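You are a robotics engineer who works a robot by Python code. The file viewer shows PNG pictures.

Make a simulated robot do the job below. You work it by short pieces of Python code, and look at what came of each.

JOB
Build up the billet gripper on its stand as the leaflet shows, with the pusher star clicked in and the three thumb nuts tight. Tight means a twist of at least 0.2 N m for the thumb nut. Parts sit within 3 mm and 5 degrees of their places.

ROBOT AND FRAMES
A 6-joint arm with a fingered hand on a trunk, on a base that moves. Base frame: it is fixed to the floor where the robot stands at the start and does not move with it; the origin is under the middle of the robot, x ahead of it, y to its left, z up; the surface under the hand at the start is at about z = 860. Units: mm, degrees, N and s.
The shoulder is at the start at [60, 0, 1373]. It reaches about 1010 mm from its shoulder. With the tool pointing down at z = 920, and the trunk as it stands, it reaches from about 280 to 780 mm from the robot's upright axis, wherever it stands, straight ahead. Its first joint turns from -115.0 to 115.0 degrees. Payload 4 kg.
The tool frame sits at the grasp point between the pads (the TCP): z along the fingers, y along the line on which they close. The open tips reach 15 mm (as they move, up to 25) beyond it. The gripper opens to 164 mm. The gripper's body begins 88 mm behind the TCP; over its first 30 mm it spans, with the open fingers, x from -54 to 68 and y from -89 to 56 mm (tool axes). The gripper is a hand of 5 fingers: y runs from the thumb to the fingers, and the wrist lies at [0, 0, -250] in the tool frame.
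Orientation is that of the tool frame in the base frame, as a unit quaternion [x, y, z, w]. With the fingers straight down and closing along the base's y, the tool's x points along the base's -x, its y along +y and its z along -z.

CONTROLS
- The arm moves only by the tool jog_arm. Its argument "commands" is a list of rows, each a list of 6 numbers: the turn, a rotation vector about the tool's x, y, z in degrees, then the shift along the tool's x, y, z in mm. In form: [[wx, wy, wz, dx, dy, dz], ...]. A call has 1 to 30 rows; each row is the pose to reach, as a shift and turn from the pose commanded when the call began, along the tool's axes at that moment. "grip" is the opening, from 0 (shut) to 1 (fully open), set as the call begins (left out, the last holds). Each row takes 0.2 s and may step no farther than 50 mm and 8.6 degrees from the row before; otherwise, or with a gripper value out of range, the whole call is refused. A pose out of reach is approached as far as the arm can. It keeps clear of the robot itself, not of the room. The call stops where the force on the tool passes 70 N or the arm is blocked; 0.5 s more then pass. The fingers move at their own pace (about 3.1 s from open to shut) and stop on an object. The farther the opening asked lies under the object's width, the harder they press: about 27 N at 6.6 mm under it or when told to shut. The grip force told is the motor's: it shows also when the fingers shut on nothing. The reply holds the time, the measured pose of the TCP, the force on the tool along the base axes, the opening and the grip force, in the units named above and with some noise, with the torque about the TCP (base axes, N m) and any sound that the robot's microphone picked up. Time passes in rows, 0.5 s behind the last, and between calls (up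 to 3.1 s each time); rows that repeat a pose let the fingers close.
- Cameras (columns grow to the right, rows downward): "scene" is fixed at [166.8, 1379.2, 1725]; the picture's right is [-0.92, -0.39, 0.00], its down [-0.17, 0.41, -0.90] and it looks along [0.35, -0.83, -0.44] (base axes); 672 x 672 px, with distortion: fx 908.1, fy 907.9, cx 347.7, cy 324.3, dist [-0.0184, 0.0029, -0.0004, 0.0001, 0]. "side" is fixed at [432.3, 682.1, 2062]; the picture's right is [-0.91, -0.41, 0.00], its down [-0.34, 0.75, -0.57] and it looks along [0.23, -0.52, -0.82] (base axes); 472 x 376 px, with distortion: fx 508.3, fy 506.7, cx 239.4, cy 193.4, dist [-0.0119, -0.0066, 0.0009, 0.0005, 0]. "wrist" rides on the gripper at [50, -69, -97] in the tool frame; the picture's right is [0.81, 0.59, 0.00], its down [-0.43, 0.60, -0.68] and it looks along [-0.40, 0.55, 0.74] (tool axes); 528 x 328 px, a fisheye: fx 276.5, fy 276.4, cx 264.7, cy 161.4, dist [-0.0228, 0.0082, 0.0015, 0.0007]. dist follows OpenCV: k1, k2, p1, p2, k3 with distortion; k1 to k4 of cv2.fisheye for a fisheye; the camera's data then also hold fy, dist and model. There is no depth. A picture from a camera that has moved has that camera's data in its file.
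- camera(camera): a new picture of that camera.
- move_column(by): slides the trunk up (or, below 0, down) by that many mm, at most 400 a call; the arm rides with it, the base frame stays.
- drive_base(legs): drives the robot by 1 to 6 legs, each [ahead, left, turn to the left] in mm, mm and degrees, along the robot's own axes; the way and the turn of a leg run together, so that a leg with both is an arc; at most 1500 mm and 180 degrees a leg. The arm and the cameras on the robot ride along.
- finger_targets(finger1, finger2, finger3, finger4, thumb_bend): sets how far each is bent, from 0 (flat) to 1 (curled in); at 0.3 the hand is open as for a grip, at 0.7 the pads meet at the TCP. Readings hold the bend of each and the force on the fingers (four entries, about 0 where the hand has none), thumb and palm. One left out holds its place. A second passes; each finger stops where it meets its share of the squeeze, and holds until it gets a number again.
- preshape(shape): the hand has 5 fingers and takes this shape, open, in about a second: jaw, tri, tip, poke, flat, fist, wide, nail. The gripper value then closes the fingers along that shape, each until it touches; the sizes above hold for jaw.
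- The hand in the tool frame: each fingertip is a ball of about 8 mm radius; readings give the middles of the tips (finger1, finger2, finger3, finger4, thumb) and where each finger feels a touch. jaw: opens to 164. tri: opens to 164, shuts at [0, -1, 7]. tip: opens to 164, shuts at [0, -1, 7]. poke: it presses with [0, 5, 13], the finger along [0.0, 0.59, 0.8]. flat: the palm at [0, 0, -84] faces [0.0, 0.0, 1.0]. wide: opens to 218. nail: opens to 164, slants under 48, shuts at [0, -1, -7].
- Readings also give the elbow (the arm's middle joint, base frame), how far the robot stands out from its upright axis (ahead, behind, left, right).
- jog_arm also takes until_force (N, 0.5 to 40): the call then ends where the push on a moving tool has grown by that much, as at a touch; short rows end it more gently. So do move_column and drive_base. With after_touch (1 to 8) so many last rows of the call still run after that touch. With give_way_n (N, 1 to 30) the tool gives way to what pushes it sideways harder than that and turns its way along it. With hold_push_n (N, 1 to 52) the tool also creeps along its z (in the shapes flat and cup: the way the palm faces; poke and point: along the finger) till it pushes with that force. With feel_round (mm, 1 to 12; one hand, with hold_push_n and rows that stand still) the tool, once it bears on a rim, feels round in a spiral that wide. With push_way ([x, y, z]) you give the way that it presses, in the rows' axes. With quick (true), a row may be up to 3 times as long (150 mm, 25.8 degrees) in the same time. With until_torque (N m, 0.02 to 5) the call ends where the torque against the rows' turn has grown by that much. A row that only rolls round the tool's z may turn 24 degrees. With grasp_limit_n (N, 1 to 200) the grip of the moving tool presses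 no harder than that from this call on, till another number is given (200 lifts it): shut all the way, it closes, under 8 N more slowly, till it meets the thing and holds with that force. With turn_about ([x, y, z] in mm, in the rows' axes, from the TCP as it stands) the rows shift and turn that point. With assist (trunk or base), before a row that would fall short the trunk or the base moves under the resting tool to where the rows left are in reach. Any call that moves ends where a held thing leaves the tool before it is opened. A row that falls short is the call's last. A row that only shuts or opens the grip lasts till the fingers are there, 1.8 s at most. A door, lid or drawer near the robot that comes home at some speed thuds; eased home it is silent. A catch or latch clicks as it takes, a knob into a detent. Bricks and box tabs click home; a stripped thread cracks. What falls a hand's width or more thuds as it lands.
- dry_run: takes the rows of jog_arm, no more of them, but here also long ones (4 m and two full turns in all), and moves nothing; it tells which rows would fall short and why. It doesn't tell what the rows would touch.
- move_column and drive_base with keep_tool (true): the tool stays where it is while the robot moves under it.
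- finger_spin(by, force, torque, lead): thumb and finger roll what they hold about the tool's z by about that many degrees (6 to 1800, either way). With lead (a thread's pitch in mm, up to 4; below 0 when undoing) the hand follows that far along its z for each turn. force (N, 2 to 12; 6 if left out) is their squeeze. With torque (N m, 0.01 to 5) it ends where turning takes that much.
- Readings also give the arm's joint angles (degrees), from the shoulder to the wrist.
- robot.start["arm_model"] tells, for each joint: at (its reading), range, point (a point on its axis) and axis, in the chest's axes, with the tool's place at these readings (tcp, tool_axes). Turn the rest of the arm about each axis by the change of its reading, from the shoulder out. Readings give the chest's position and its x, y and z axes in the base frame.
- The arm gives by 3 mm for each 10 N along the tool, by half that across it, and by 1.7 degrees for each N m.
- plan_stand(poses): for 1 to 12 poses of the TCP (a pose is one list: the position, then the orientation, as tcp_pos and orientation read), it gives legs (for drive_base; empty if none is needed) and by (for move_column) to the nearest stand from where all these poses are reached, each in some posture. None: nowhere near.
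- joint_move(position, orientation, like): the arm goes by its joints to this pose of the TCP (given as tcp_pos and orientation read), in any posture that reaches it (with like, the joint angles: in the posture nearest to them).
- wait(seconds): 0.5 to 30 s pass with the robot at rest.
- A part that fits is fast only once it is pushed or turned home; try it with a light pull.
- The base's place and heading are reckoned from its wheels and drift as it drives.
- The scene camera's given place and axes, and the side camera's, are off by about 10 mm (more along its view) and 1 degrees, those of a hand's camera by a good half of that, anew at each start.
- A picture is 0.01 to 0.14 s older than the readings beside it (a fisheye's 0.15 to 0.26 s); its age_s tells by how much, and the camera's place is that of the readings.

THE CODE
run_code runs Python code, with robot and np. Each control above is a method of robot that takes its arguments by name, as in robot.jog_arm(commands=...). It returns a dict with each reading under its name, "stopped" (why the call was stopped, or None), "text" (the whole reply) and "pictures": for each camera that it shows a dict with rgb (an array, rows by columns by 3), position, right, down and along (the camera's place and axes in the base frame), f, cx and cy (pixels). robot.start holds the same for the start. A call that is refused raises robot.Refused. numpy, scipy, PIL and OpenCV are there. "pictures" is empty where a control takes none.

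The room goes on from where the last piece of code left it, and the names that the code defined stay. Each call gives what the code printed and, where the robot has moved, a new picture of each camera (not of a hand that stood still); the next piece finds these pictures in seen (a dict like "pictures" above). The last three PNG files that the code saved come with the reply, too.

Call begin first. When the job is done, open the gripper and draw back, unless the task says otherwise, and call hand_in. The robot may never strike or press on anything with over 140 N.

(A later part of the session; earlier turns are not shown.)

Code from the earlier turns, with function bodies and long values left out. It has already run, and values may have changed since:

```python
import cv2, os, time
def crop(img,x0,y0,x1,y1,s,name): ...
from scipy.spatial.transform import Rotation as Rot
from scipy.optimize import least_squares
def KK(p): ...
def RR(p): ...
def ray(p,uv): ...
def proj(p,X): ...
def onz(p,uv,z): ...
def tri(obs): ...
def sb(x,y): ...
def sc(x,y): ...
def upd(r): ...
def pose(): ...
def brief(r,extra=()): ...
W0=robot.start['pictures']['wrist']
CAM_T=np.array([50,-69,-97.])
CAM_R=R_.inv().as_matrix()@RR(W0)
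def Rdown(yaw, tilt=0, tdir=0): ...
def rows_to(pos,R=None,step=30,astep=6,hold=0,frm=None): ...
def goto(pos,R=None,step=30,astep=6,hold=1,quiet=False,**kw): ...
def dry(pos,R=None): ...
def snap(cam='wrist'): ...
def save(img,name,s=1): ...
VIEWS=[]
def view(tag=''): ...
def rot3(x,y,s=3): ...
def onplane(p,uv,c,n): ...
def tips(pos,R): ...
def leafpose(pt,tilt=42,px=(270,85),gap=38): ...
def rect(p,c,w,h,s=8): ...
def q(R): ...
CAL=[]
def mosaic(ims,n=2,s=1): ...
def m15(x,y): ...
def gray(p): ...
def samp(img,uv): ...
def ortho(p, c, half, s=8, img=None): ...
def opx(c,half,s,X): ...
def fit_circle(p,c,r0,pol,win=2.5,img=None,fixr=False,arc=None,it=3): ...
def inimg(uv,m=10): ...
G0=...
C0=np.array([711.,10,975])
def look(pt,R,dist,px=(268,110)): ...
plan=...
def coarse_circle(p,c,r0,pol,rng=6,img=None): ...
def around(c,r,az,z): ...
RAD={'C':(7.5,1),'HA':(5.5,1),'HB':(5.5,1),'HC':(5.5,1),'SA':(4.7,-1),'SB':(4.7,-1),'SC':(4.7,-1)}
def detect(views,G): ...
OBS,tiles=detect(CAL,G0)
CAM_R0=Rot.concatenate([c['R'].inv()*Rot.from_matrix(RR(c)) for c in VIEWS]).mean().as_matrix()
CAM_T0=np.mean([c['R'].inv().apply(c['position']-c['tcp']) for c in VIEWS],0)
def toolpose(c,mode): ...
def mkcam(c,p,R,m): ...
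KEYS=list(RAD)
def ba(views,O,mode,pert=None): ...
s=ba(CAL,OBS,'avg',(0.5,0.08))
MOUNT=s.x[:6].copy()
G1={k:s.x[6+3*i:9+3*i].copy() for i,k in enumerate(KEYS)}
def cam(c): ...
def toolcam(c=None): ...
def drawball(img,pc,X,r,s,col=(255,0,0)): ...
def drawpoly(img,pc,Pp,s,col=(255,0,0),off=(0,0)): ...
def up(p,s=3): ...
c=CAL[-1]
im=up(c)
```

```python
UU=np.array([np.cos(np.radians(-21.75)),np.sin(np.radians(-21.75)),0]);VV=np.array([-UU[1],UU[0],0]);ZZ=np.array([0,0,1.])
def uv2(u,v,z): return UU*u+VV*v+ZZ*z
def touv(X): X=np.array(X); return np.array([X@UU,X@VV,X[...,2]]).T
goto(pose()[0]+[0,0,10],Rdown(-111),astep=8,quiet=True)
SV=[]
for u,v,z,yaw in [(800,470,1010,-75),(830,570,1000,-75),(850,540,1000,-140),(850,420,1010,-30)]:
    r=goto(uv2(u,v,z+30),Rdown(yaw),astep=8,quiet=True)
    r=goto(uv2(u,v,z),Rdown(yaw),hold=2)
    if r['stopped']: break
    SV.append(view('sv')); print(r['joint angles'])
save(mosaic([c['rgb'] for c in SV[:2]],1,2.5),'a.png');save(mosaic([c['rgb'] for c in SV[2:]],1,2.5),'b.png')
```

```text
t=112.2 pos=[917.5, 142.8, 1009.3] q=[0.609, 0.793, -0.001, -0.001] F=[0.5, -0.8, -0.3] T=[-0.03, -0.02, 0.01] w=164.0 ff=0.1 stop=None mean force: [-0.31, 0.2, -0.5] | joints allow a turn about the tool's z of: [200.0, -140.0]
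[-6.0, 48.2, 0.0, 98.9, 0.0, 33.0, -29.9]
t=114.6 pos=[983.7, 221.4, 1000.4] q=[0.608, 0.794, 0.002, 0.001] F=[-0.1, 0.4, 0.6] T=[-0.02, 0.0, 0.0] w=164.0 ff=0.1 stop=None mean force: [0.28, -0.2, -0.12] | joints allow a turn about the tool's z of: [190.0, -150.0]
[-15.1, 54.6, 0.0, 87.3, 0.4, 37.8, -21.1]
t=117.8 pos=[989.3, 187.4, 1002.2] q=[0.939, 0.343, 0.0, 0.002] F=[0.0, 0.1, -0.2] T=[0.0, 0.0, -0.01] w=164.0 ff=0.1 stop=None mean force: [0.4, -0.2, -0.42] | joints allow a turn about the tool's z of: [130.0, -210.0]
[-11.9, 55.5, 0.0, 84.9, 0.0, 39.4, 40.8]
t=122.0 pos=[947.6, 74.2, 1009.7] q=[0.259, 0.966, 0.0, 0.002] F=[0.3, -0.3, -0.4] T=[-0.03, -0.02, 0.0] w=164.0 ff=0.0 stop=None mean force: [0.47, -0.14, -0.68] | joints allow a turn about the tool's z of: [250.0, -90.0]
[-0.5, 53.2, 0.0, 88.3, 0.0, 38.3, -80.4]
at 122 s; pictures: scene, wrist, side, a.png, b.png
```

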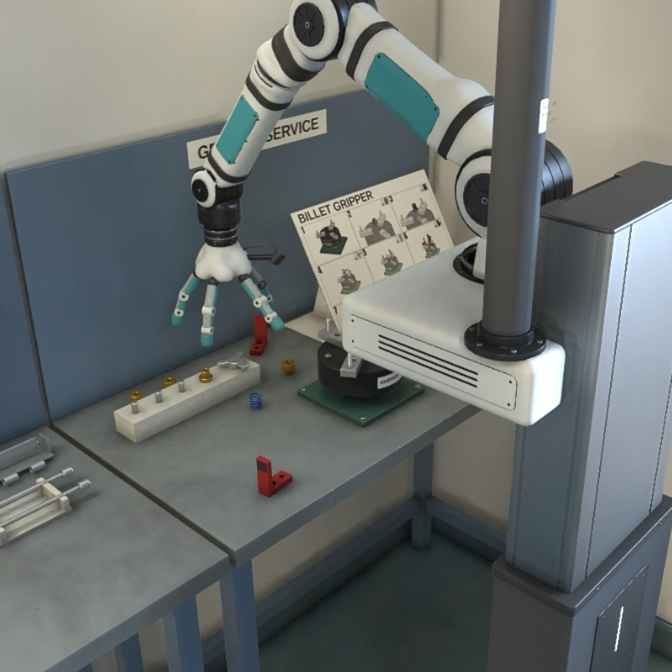

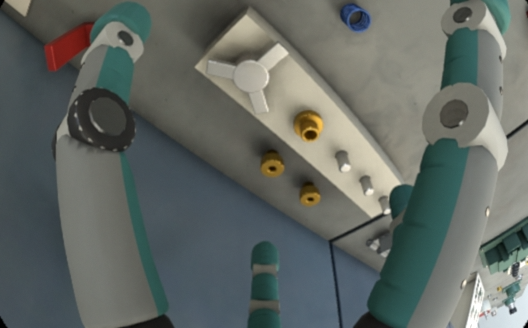

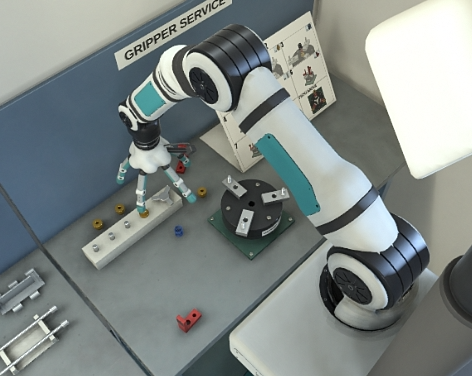

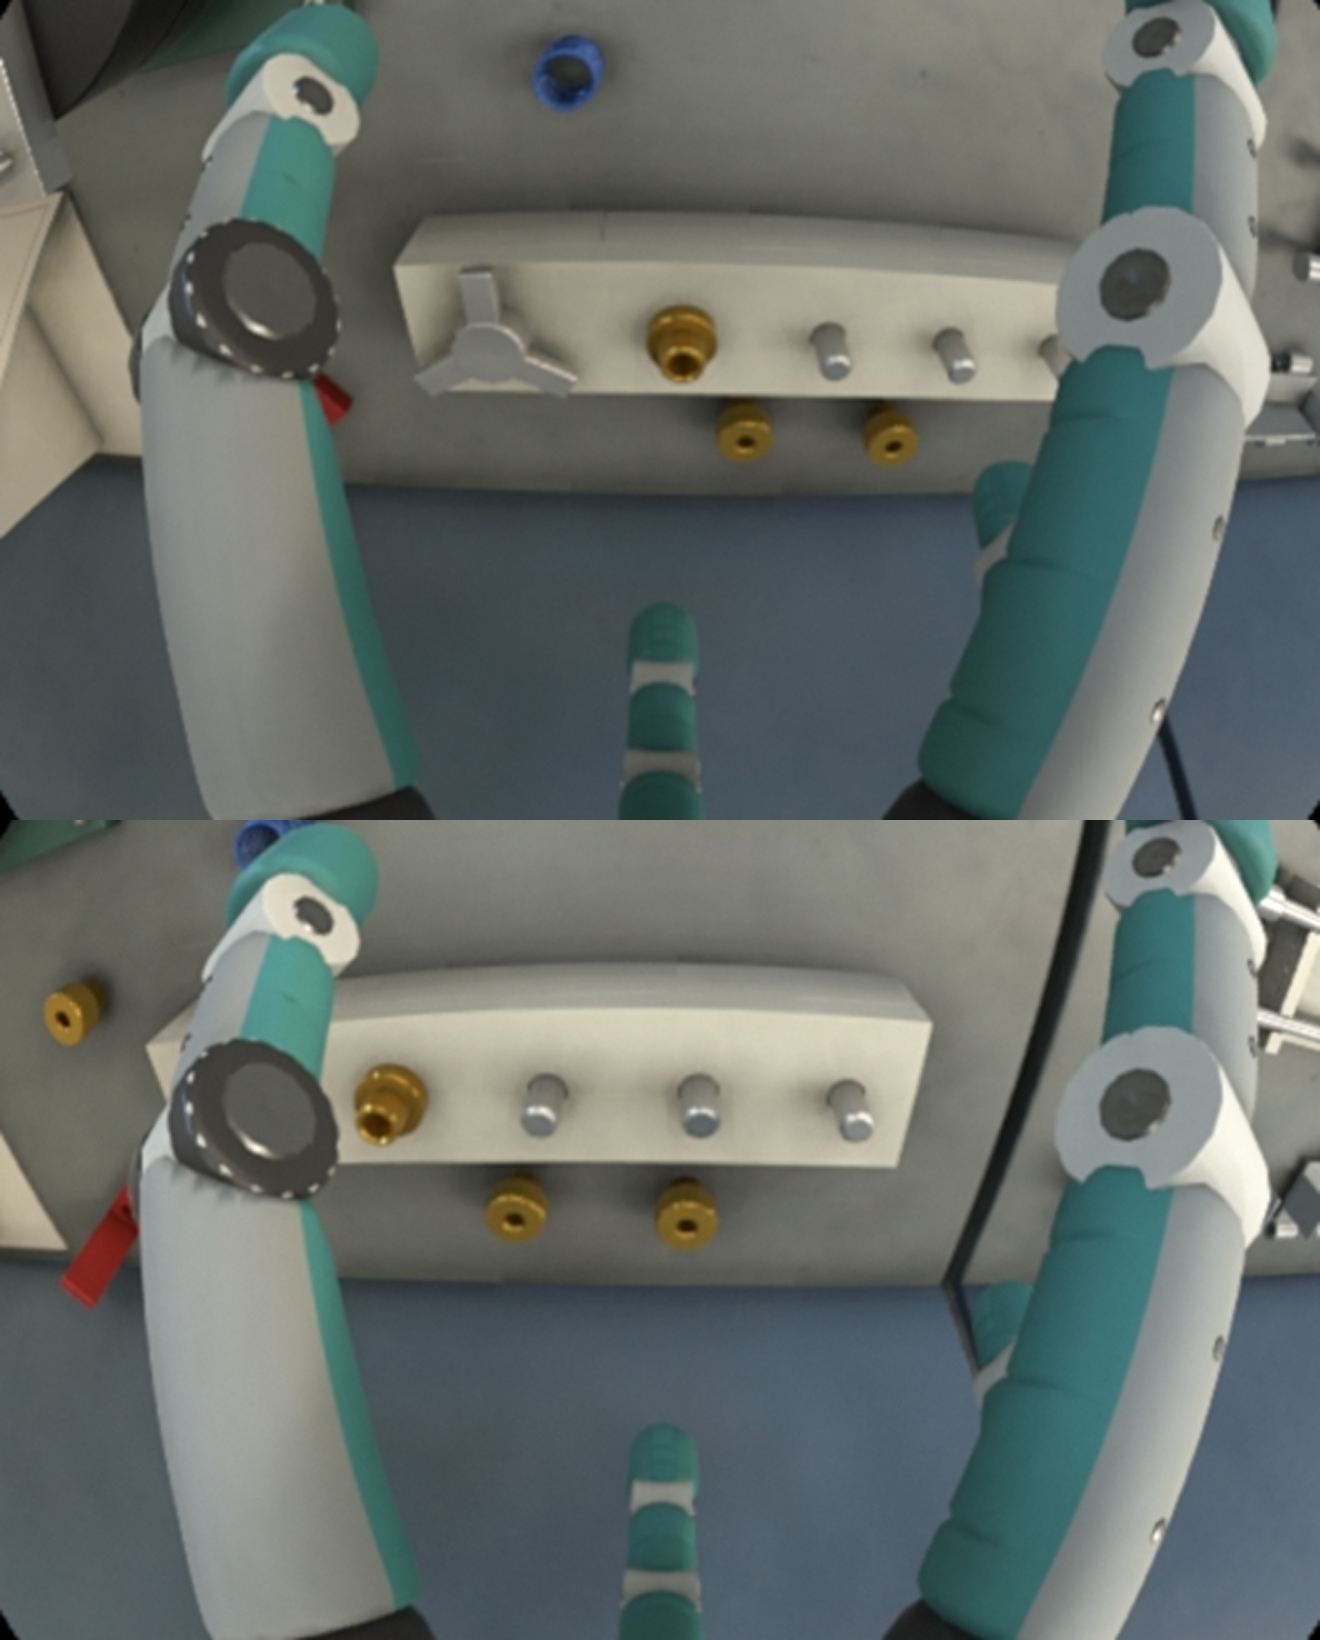

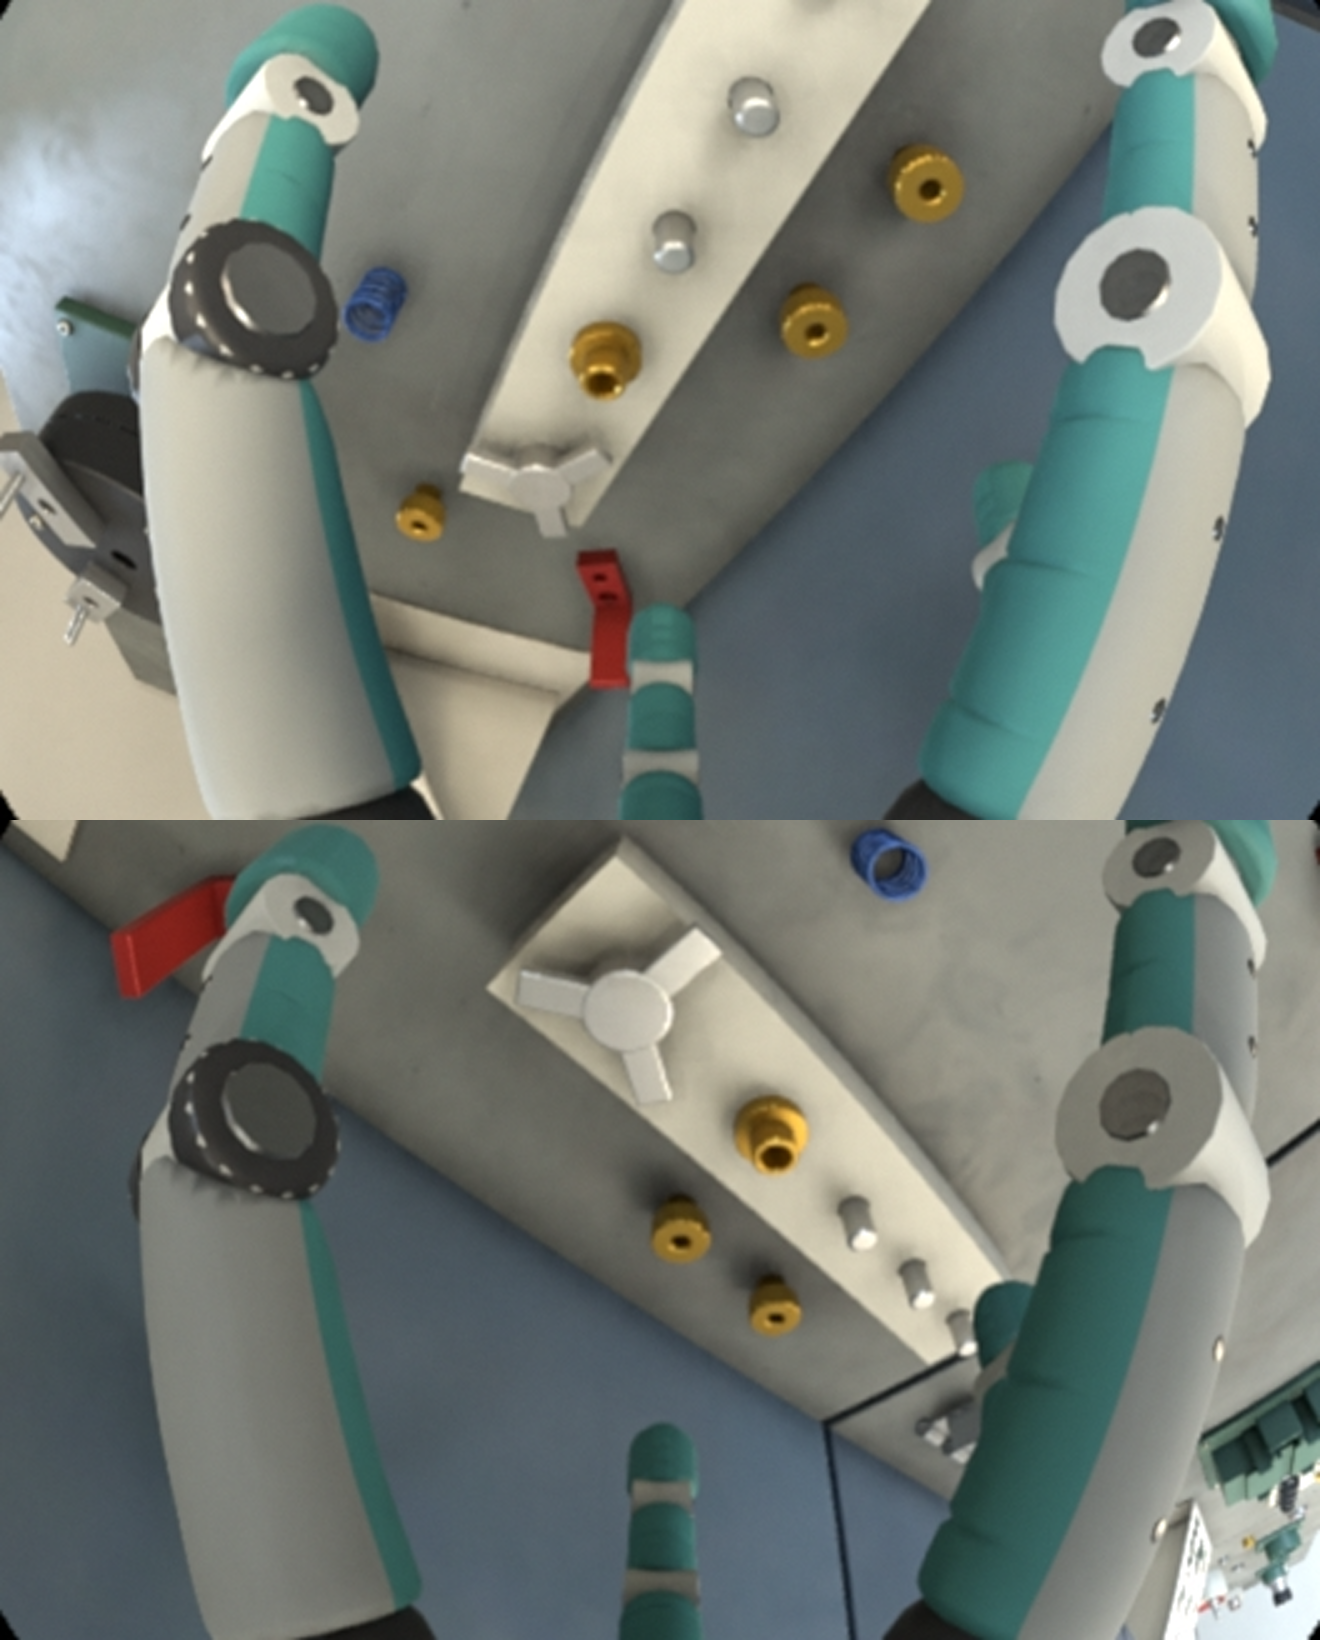

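```python
def m25(x,y): return ((x+.5)/2.5-.5,(y%820+.5)/2.5-.5)
SC_=[cam(c) for c in SV]
O={'bush':[(684,367),(376,1128),(601,383),(776,1157)],
'pin3':[(835,369),(540,1124),(674,258),(863,1240)],
'pin2':[(961,371),(703,1124),(756,119),(921,1299)],
'pin1':[None,(857,1128),None,(967,1346)],
'nutB':[(745,441),(515,1219),(815,331),(681,1241)],
'nutC':[(893,446),(687,1225),(930,189),(776,1317)],
'nutA':[None,(63,1018),(420,525),None],
'star':[(488,354),None,(540,487),(627,1010)],
'spring':[(565,80),None,(369,320),(895,872)],
'rack0':[(394,266),(146,1047),(460,488),(619,840)],
'rack1':[None,None,(581,527),(487,987)],
'rack2':[None,(897,1166),None,(930,1366)],
'back':[None,(952,1283),None,(826,1424)]}
PT={}
for k,l in O.items():
    x,e=tri([(c,m25(*u)) for c,u in zip(SC_,l) if u]);PT[k]=x;print(k,x,touv(x),e)
print(touv(onz(SC_[0],[m25(360,484),m25(660,492),m25(950,494)],860)))
def cyl(img,pc,c,r,z0,z1,s,col=(255,0,0),off=(0,0)):
    th=np.linspace(0,2*np.pi,50)
    for z in {z0,z1}: drawpoly(img,pc,np.c_[c[0]+r*np.cos(th),c[1]+r*np.sin(th),z+0*th],s,col,off)
def zoom(pc,X,half=30,s=8):
    u=np.round(proj(pc,X)).astype(int); off=u-half
    pad=cv2.copyMakeBorder(pc['rgb'],200,200,200,200,cv2.BORDER_CONSTANT)
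    return cv2.resize(pad[off[1]+200:off[1]+200+2*half,off[0]+200:off[0]+200+2*half],None,fx=s,fy=s,interpolation=cv2.INTER_CUBIC),off
def elev(pc,c,w=20,z0=-35,z1=8,s=10):
    # elevation: picture mapped on the vertical plane through c that faces the camera
    d=pc['position']-c; d[2]=0; d/=np.linalg.norm(d); h=np.cross([0,0,1],d)
    xs=np.arange(-w*s,w*s+1)/s; zs=np.arange(z1*s,z0*s-1,-1)/s
    G=np.array(c)+xs[None,:,None]*h+zs[:,None,None]*ZZ
    uv=proj(pc,G.reshape(-1,3)).reshape(len(zs),len(xs),2).astype(np.float32)
    return cv2.remap(pc['rgb'],uv[...,0],uv[...,1],cv2.INTER_CUBIC)
save(mosaic([ortho(c,PT[k],20,8) for k in ('bush','pin3','nutB','spring') for c in SC_],4),'a.png')
save(mosaic([ortho(c,PT['star'],45,6) for c in (SC_[0],SC_[2],SC_[3])],3),'b.png')
```

```text
bush [972.01 127.58 920.36] [855.53 478.69 920.36] [array([-0.9, -0.2]), array([ 0.4, -0.8]), array([0.3, 0.3]), array([0.2, 0.8])]
pin3 [992.45 178.3  919.61] [855.72 533.37 919.61] [array([ 0.2, -0.1]), array([-0.1, -0.6]), array([-0.1,  0.1]), array([-0.4,  0.4])]
pin2 [1010.96  224.65  919.06] [855.74 583.28 919.06] [array([0.1, 0.2]), array([-0.8, -0.5]), array([ 0.3, -0.5]), array([-0.1,  0.2])]
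pin1 [1028.89  270.76  919.49] [855.32 632.75 919.49] [array([-0.1, -0.3]), array([-0.1,  0.2])]
nutB [1052.05  129.73  884.24] [929.08 510.34 884.24] [array([-0.1,  0.2]), array([ 0. , -0.1]), array([ 0., -0.]), array([ 0.1, -0.1])]
nutC [1081.    196.07  884.39] [931.39 582.69 884.39] [array([-0., -0.]), array([0.2, 0.1]), array([-0.3, -0.1]), array([-0.1,  0. ])]
nutA [870.56 -15.18 882.56] [814.21 308.49 882.56] [array([-0.1,  0.1]), array([-0. , -0.1])]
star [946.2   62.04 913.15] [855.85 408.24 913.15] [array([-0.6, -0.6]), array([-0. , -0.1]), array([-0.1,  1. ])]
spring [873.2  123.61 883.79] [765.24 438.38 883.79] [array([-0.8,  0.2]), array([-0.4, -0.5]), array([-0.2,  0.6])]
rack0 [904.6   39.62 898.54] [825.52 372.01 898.54] [array([-1.7, -1.1]), array([-0.4, -2.1]), array([-0.5, -0.2]), array([-2.1,  5.1])]
rack1 [961.3   17.95 899.69] [886.21 372.89 899.69] [array([-0.3, -0.2]), array([-0.4,  0.4])]
rack2 [1065.29  283.52  902.3 ] [884.39 658.09 902.3 ] [array([0.1, 0.8]), array([ 0.2, -0.5])]
back [1193.64  309.24  860.69] [994.07 729.54 860.69] [array([0. , 0.3]), array([ 0.1, -0.2])]
[[996.74 294.36 860.  ]
 [994.52 471.77 860.  ]
 [997.49 642.61 860.  ]]
at 122 s; pictures: a.png, b.png
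```

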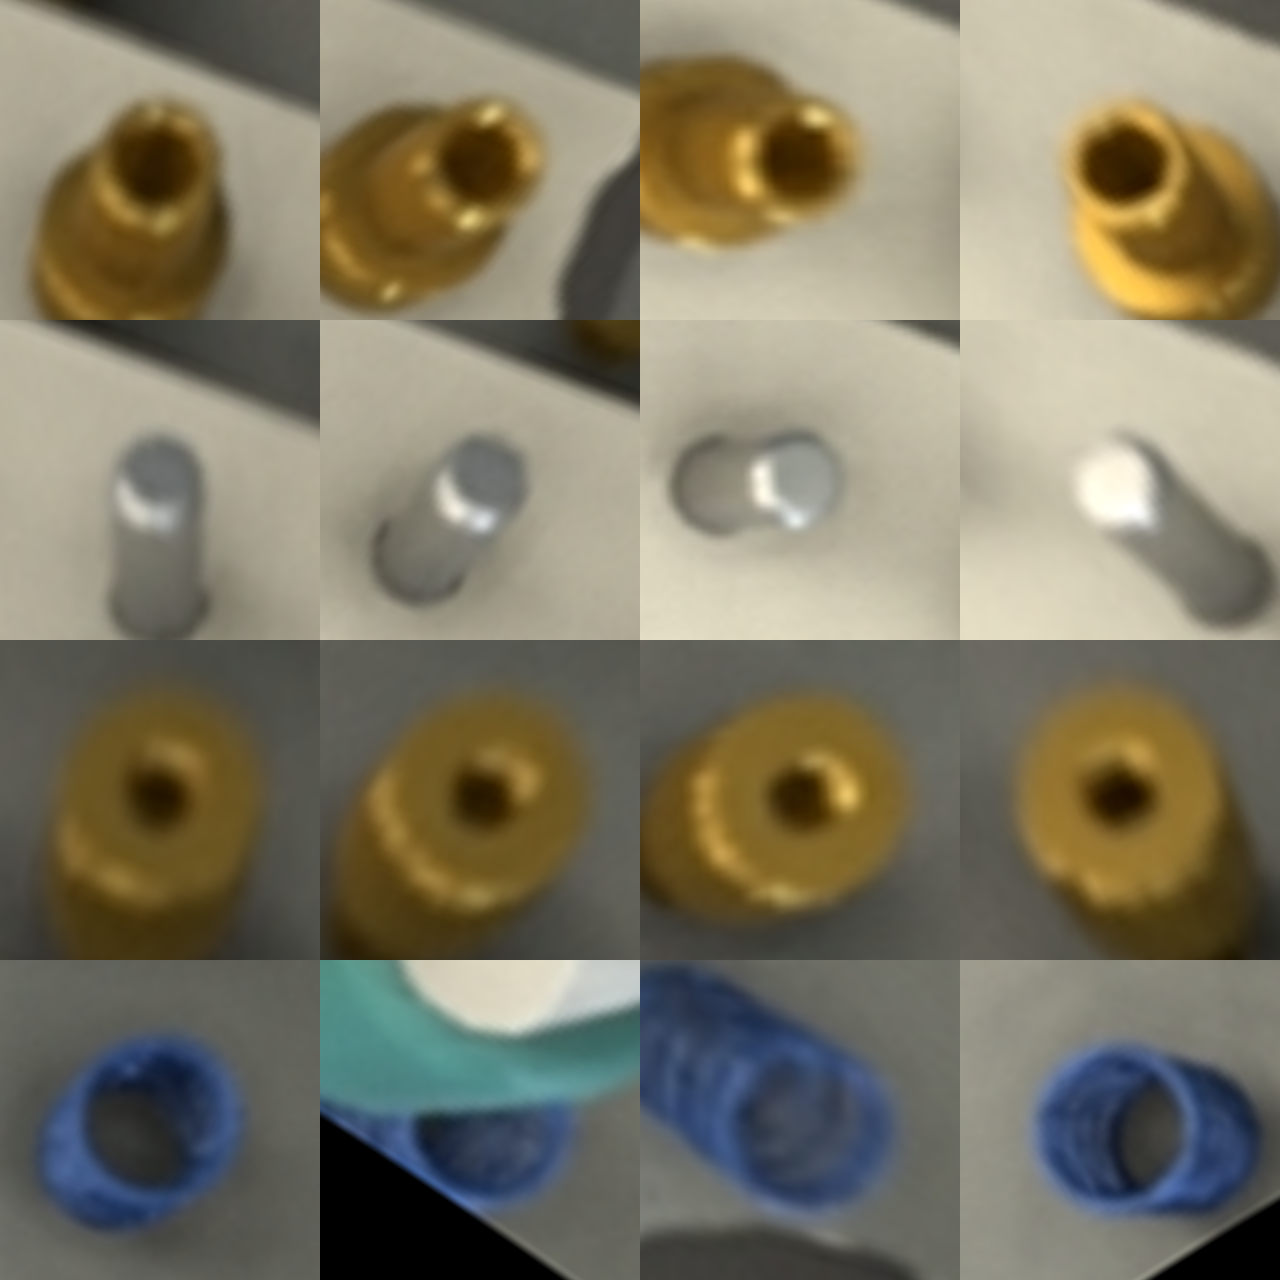

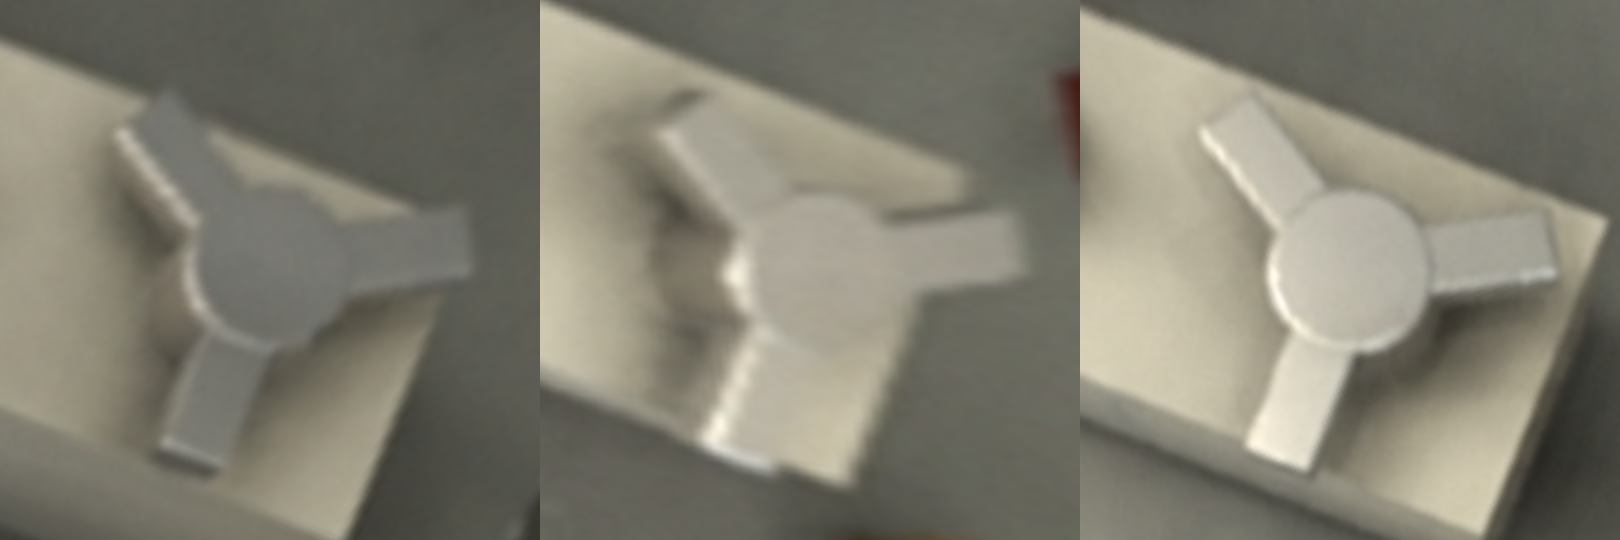

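```python
goto(uv2(790,560,1010),Rdown(-111),astep=8,quiet=True)
Z6=[0.]*6
def grip(g,n=3,**kw):
    return upd(robot.jog_arm(commands=[Z6]*n,grip=float(g),**kw))
ims=[]
for g in (0.5,0.3,0.2,0.15,0.1,0.05,0.0):
    r=grip(g); print(g,r['grip_width'],r['finger_force'],r['bend'],r['fingertips'])
    if g in (0.3,0.15,0.05):
        c=view('hand'); im=up(c,2)
        for t in r['fingertips']: drawball(im,toolcam(c),t,8,2)
        ims.append(im)
    if g==0.15: sc_=snap('scene')
save(mosaic(ims[:2],1),'a.png')
u=proj(sc_,pose()[0]).astype(int); crop(sc_['rgb'],u[0]-80,u[1]-130,u[0]+80,u[1]+50,6,'b.png')
r=grip(0.25)
```

```text
0.5 81.5 0.1 [0.0, 0.5, 0.5, 0.0, 0.5] [[112.8, -37.9, -11.2], [28.5, 38.6, 6.6], [-28.7, 39.6, 6.5], [-113.3, -37.0, -11.1], [0.4, -48.5, 6.2]]
0.3 50.3 0.2 [0.0, 0.58, 0.58, 0.0, 0.57] [[112.6, -36.0, -11.6], [19.0, 26.0, 5.7], [-19.1, 25.9, 6.4], [-113.4, -36.6, -11.7], [0.0, -33.1, 6.1]]
0.2 32.2 0.0 [0.04, 0.63, 0.63, 0.05, 0.62] [[110.3, -34.9, -7.7], [13.0, 17.7, 6.4], [-12.5, 17.8, 5.1], [-110.0, -34.6, -8.6], [0.2, -23.1, 5.3]]
0.15 25.6 0.0 [0.08, 0.65, 0.65, 0.08, 0.64] [[108.4, -35.4, -7.5], [11.6, 16.0, 5.5], [-12.4, 16.3, 6.4], [-108.6, -35.6, -6.8], [-0.1, -19.8, 5.9]]
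0.1 16.5 0.1 [0.0, 0.66, 0.66, 0.0, 0.66] [[111.9, -36.2, -10.5], [9.5, 13.4, 6.5], [-10.5, 12.9, 6.9], [-112.1, -35.8, -10.2], [-0.4, -16.2, 5.6]]
0.05 7.1 0.0 [0.05, 0.68, 0.68, 0.09, 0.68] [[110.0, -35.7, -8.7], [7.7, 9.4, 6.9], [-7.9, 8.6, 6.9], [-107.6, -35.5, -6.4], [-0.2, -11.9, 6.3]]
0.0 0.3 26.8 [0.16, 0.67, 0.69, 0.16, 0.7] [[100.9, -32.4, -1.0], [5.9, 2.4, 9.9], [-6.2, 3.0, 9.4], [-102.2, -32.4, -2.2], [-0.8, -4.6, 5.9]]
at 138 s; pictures: scene, wrist, side, a.png, b.png
```

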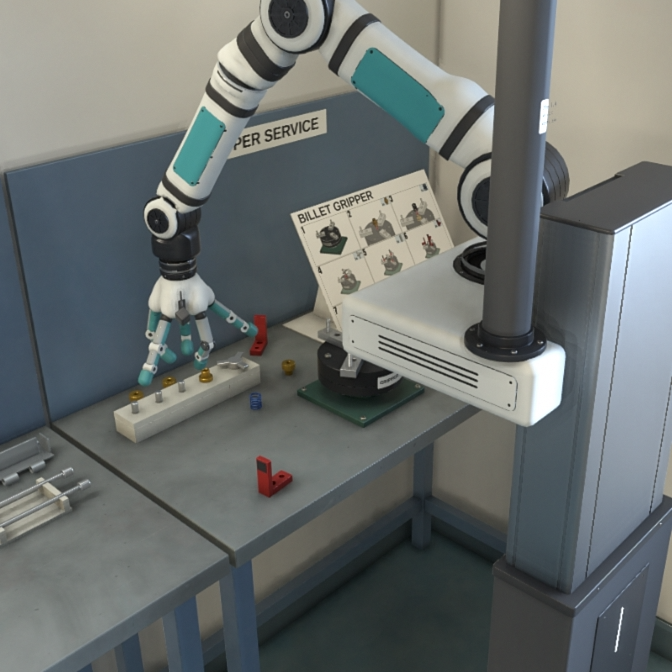

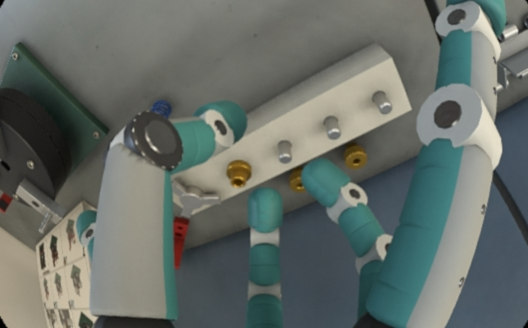

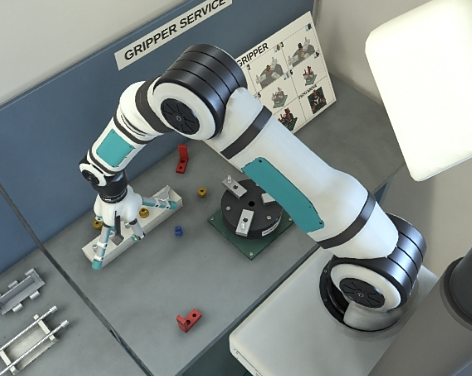

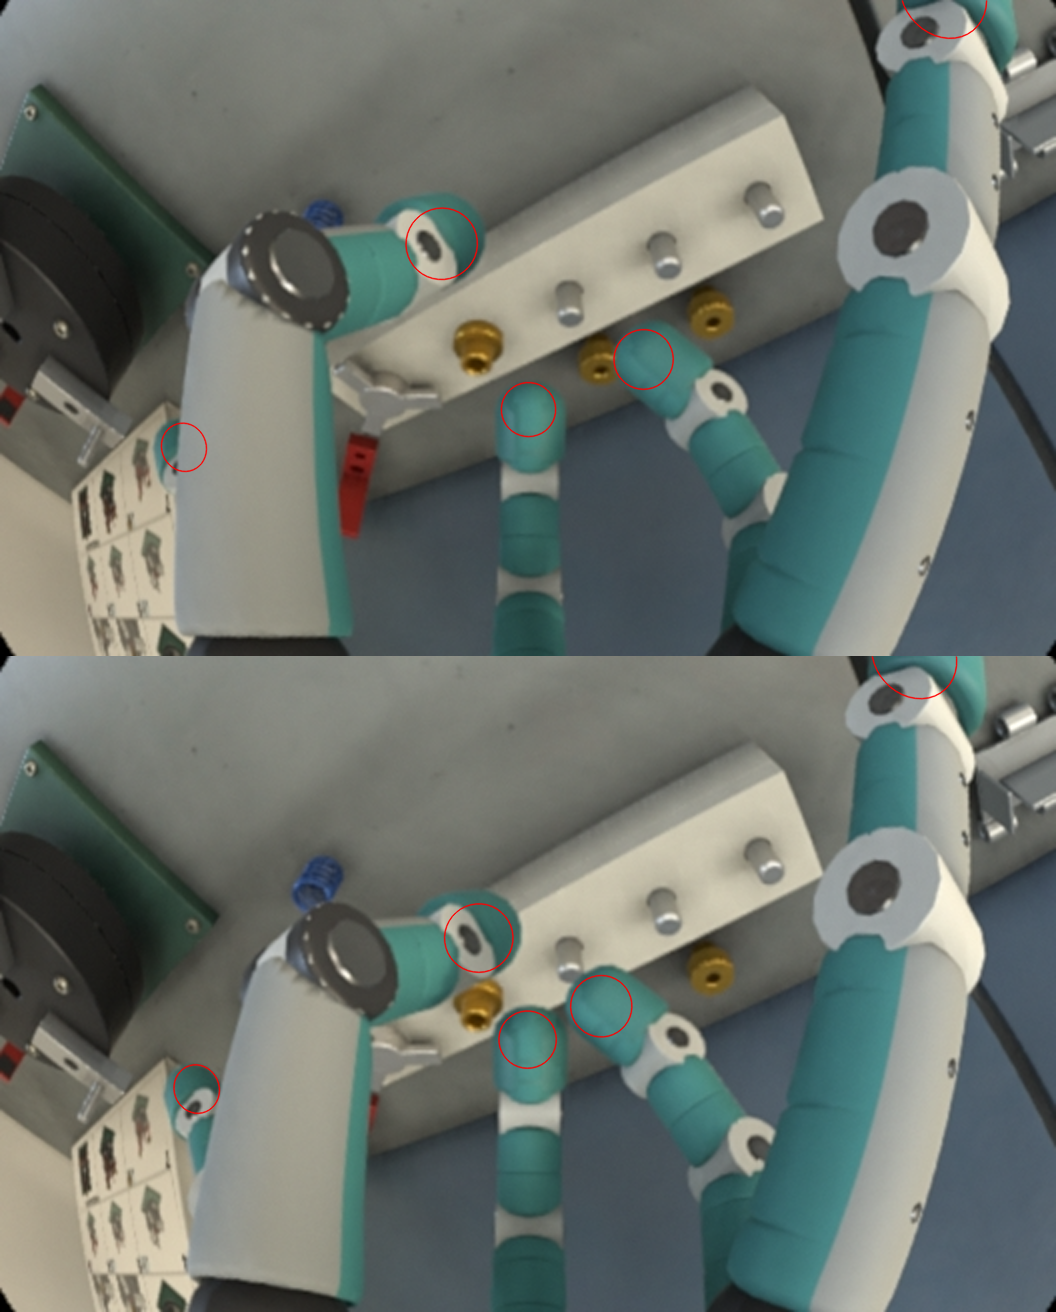

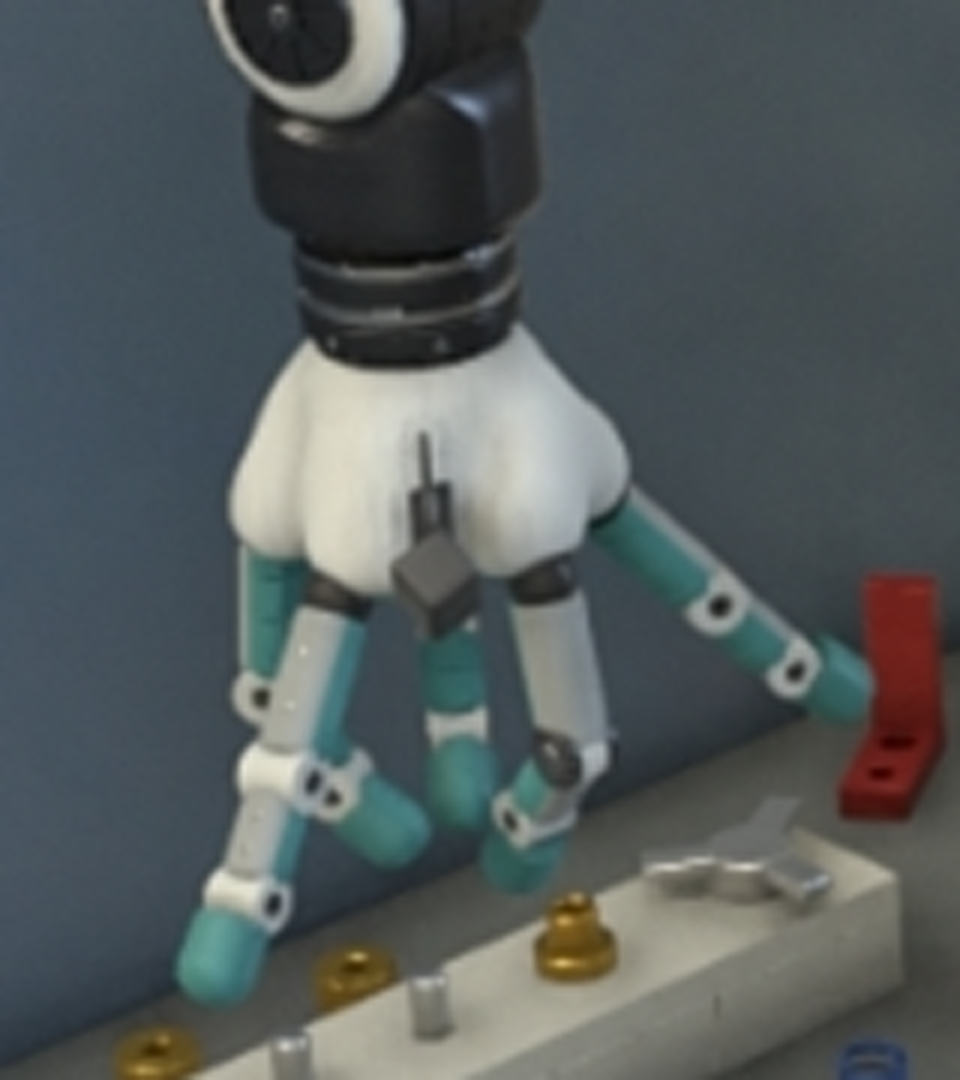

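```python
CC=[cam(c) for c in CAL]
JAZ={'A':-21.75,'B':-141.75,'C':98.25}; CEN=G1['C'].copy()
def ortho2(p,c,az,hx,hy,s=8):
    # plan view; picture right = azimuth az, up = az+90
    e=around([0,0],1,az,0);f=around([0,0],1,az+90,0)
    xs=np.arange(-hx*s,hx*s+1)/s; ys=np.arange(hy*s,-hy*s-1,-1)/s
    G=np.array(c)+xs[None,:,None]*e+ys[:,None,None]*f
    uv=proj(p,G.reshape(-1,3)).reshape(len(ys),len(xs),2).astype(np.float32)
    return cv2.remap(p['rgb'],uv[...,0],uv[...,1],cv2.INTER_CUBIC)
def grid(im,s,ox,oy,st=10):
    im=im.copy()
    for x in np.arange(ox%(st*s),im.shape[1],st*s):
        for y in np.arange(oy%(st*s),im.shape[0],st*s): cv2.drawMarker(im,(int(x),int(y)),(255,0,0),cv2.MARKER_CROSS,5)
    cv2.circle(im,(int(ox),int(oy)),4,(0,255,0),1); return im
ims=[grid(ortho2(CC[i],around(CEN,60,JAZ[j],963.6),JAZ[j],50,25,7),7,350,175) for j,i in (('A',4),('A',2),('B',10),('B',13),('C',1),('C',10))]
save(mosaic(ims,2),'a.png')
ims=[grid(elev(CC[i],around(CEN,84,JAZ[j],963.6),15,-15,45,8),8,120,360) for j,i in (('A',9),('B',9),('C',12),('B',15),('A',15),('C',15))]
save(mosaic(ims,6),'b.png')
BV=[]
for yaw in (-111.75,-51.75):
    goto([972,127.6,965],Rdown(yaw),astep=8,quiet=True,grip=0.3)
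    r=goto([972,127.6,950],Rdown(yaw),step=10,hold=2); BV.append(cam(view('bush')))
save(mosaic([grid(elev(c,np.array([972,127.6,900]),20,-15,35,12),12,240,420) for c in BV+[SC_[0]]],3),'c.png')
```

```text
t=140.5 pos=[972.4, 126.4, 948.8] q=[0.828, 0.561, -0.001, 0.0] F=[0.0, 0.1, -0.1] T=[0.05, -0.02, 0.01] w=47.8 ff=0.1 stop=None mean force: [-0.1, 0.13, -0.15] | joints allow a turn about the tool's z of: [160.0, -180.0]
t=143.5 pos=[972.4, 127.3, 950.4] q=[0.44, 0.898, 0.002, 0.002] F=[0.1, -1.5, 0.2] T=[0.02, -0.04, -0.02] w=47.8 ff=0.1 stop=None mean force: [0.13, -0.09, -0.18] | joints allow a turn about the tool's z of: [220.0, -120.0]
at 144 s; pictures: scene, wrist, side, a.png, b.png, c.png
```

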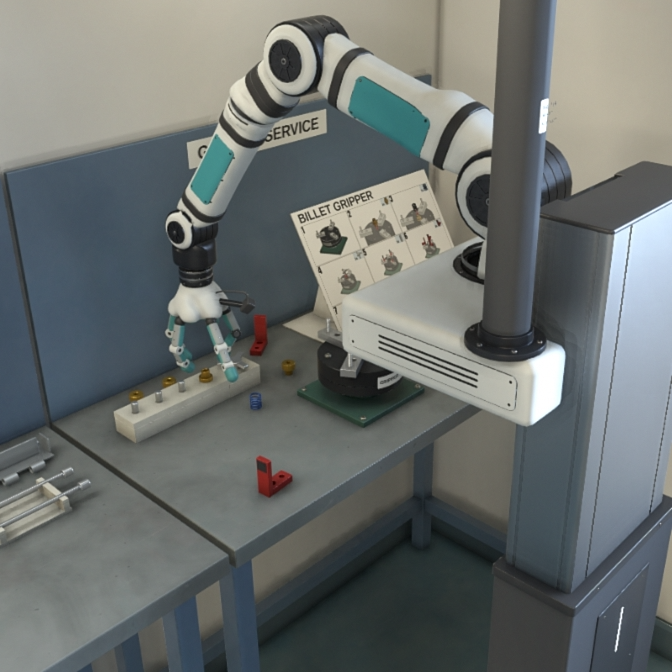

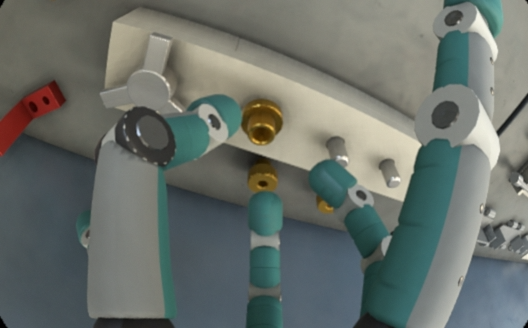

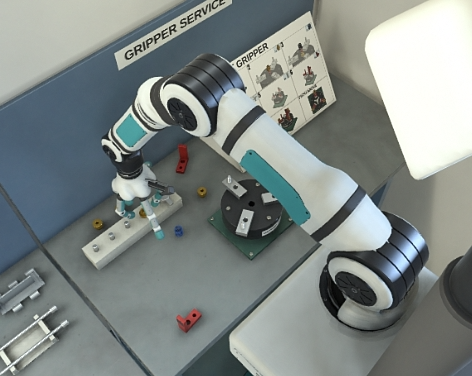

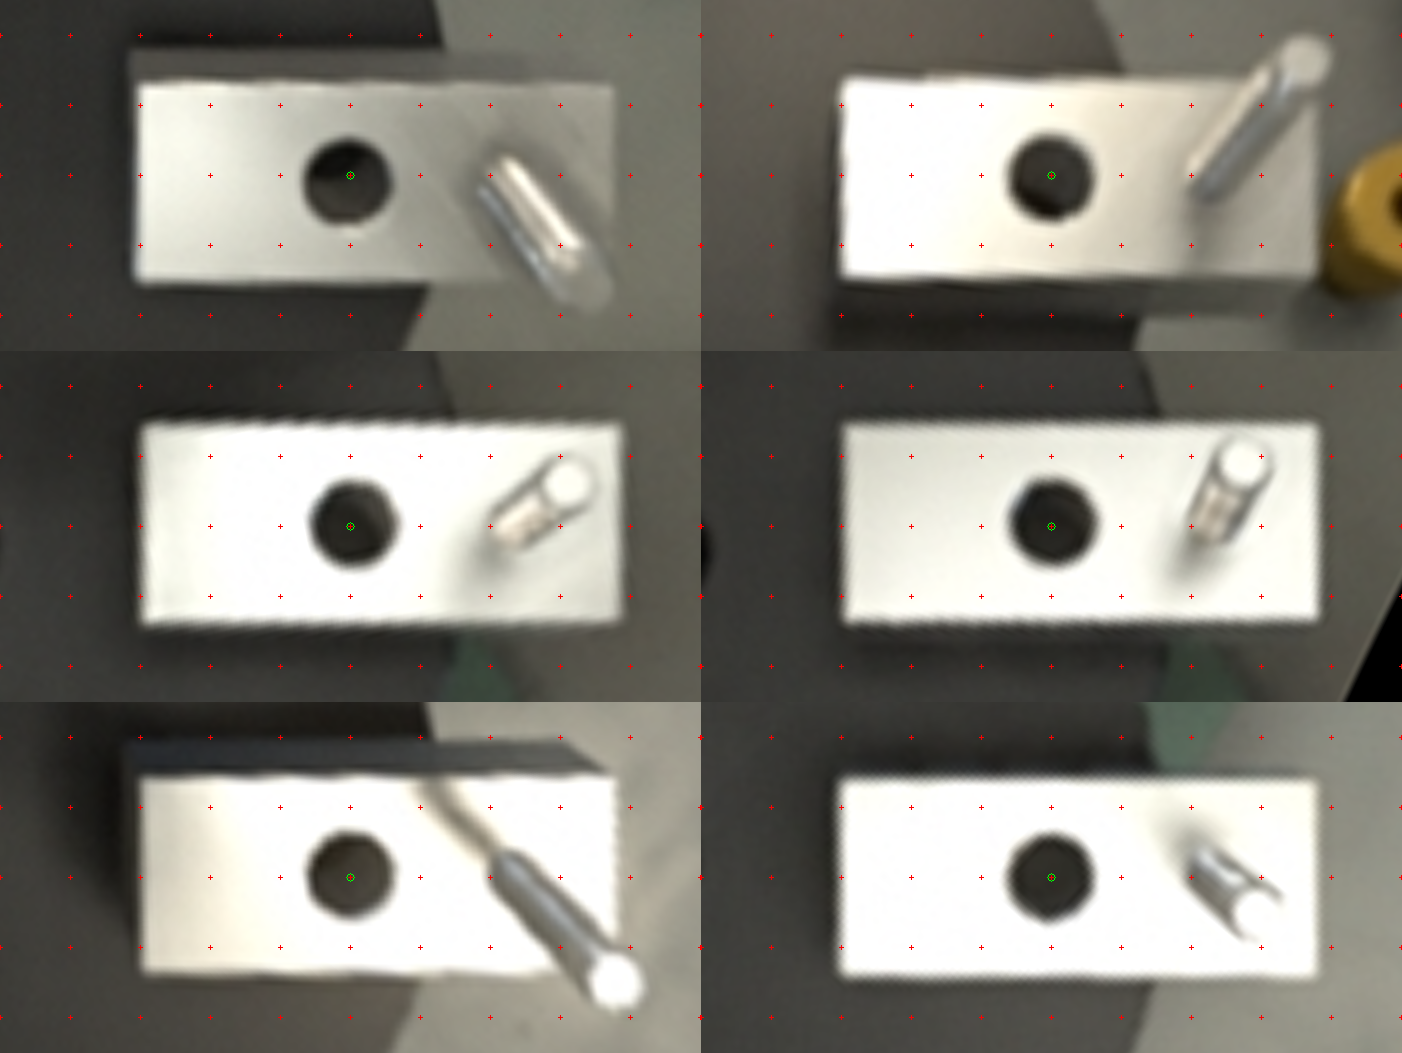

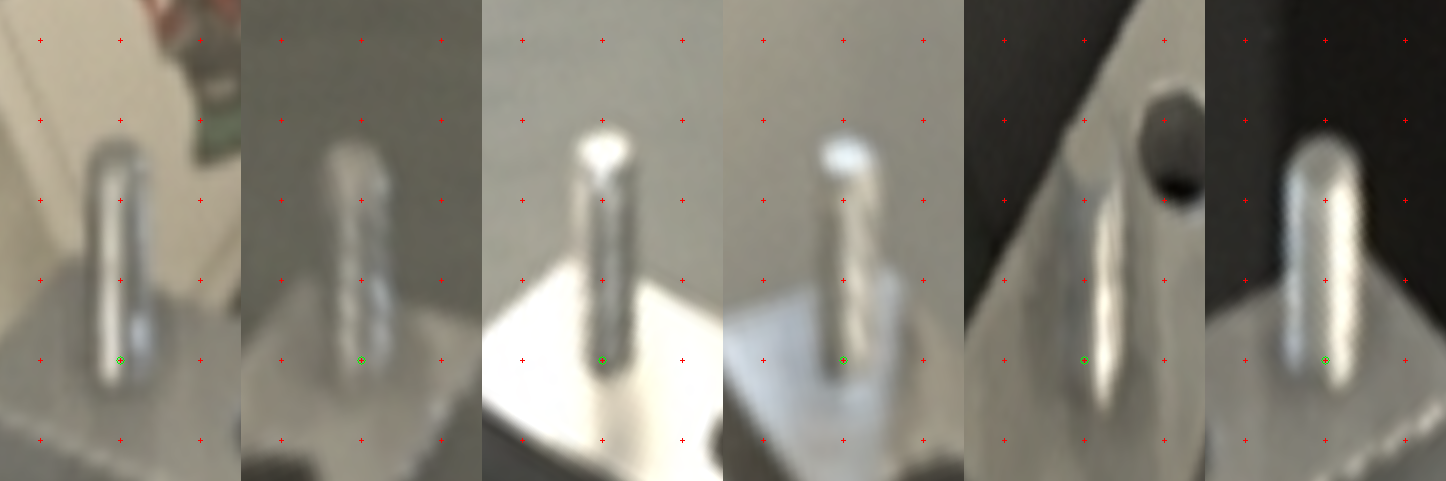

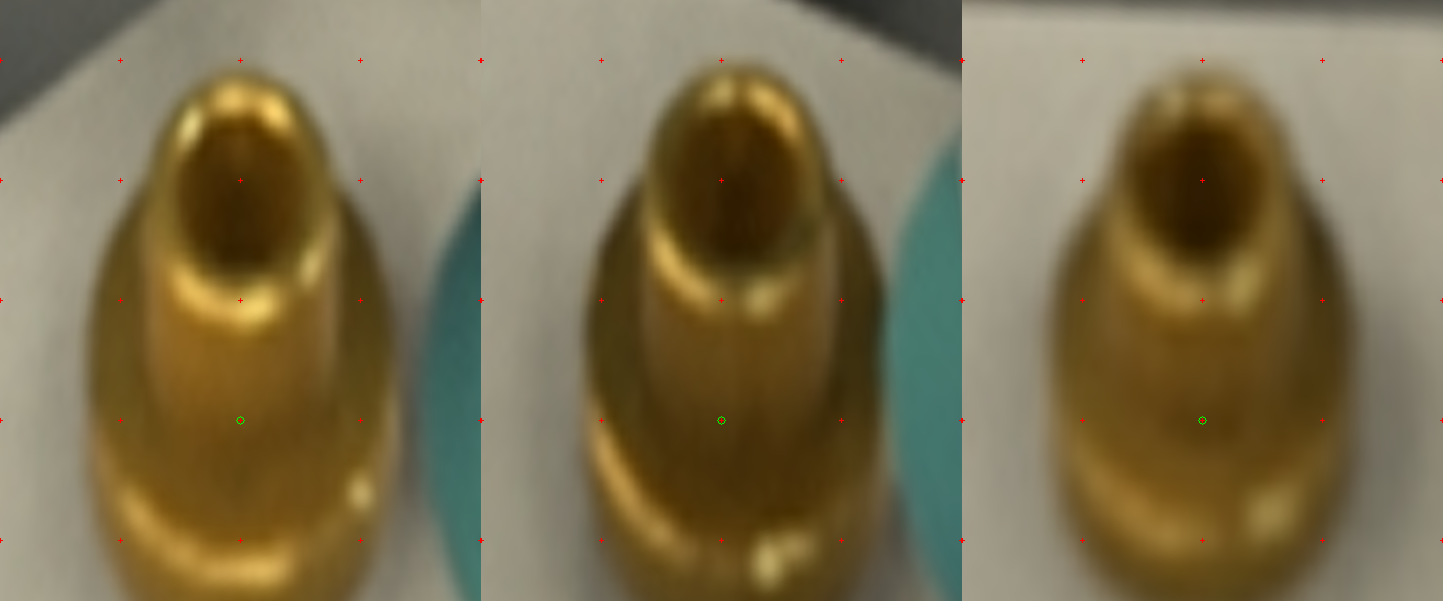

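```python
def tp_(c): return toolpose(c,'avg')
def rel(d=(0,0,0),w=(0,0,0),step=10,astep=5,hold=2,quiet=True,**kw):
    # shift d and turn w given in base axes, from the commanded pose
    R0=pose()[1]; d=R0.inv().apply(np.array(d,float)); w=R0.inv().apply(np.array(w,float))
    n=int(max(1,np.ceil(np.linalg.norm(d)/step-1e-6),np.ceil(np.linalg.norm(w)/astep-1e-6)))
    rows=[list(map(float,np.r_[w,d]*(i+1)/n)) for i in range(n)]+[list(map(float,np.r_[w,d]))]*hold
    r=upd(robot.jog_arm(commands=rows,**kw))
    if not quiet or r['stopped']: brief(r)
    return r
def tilt_of(R):
    z=R.apply([0,0,1]); return np.degrees(np.cross(z,[0,0,-1]))
xs=[]
for c in BV+SC_:
    x,r_,e=fit_circle(c,[972.3,127,920],5.3,1,win=1.8); print(x,r_,e); xs.append(x)
BUSH=np.mean(xs,0); print(BUSH)
goto([BUSH[0],BUSH[1],950],Rdown(-111.75),astep=8,quiet=True,grip=0.2)
r=goto([BUSH[0],BUSH[1],937],Rdown(-111.75),step=10,hold=2)
c=cam(view('b')); x,r_,e=fit_circle(c,BUSH,5.3,1,win=1.8); p,R=tp_(c); print('bush-tcp',x-p,'tilt',tilt_of(R))
save(up(c,2),'a.png')
```

```text
[971.3  128.56 920.  ] 5.6128657294383935 0.1918869576655462
[971.58 127.01 920.  ] 5.755304218525107 0.16587392688268743
[971.6  128.16 920.  ] 5.297941544091615 0.10270429166563355
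[971.7 127.4 920. ] 5.179548063484351 0.20044863436724025
[971.56 127.73 920.  ] 5.218819825551169 0.2635022614532021
[971.58 127.3  920.  ] 5.212958810106501 0.1411294390373885
[971.55 127.69 920.  ]
t=146.3 pos=[971.1, 127.6, 935.1] q=[0.826, 0.563, 0.002, -0.002] F=[-0.6, -0.2, -0.4] T=[0.02, -0.02, -0.02] w=33.3 ff=0.1 stop=None mean force: [-0.13, 0.16, -0.26] | joints allow a turn about the tool's z of: [160.0, -180.0]
bush-tcp [  3.13  -3.89 -14.35] tilt [-0.13 -0.05 -0.  ]
at 146 s; pictures: scene, wrist, side, a.png
```

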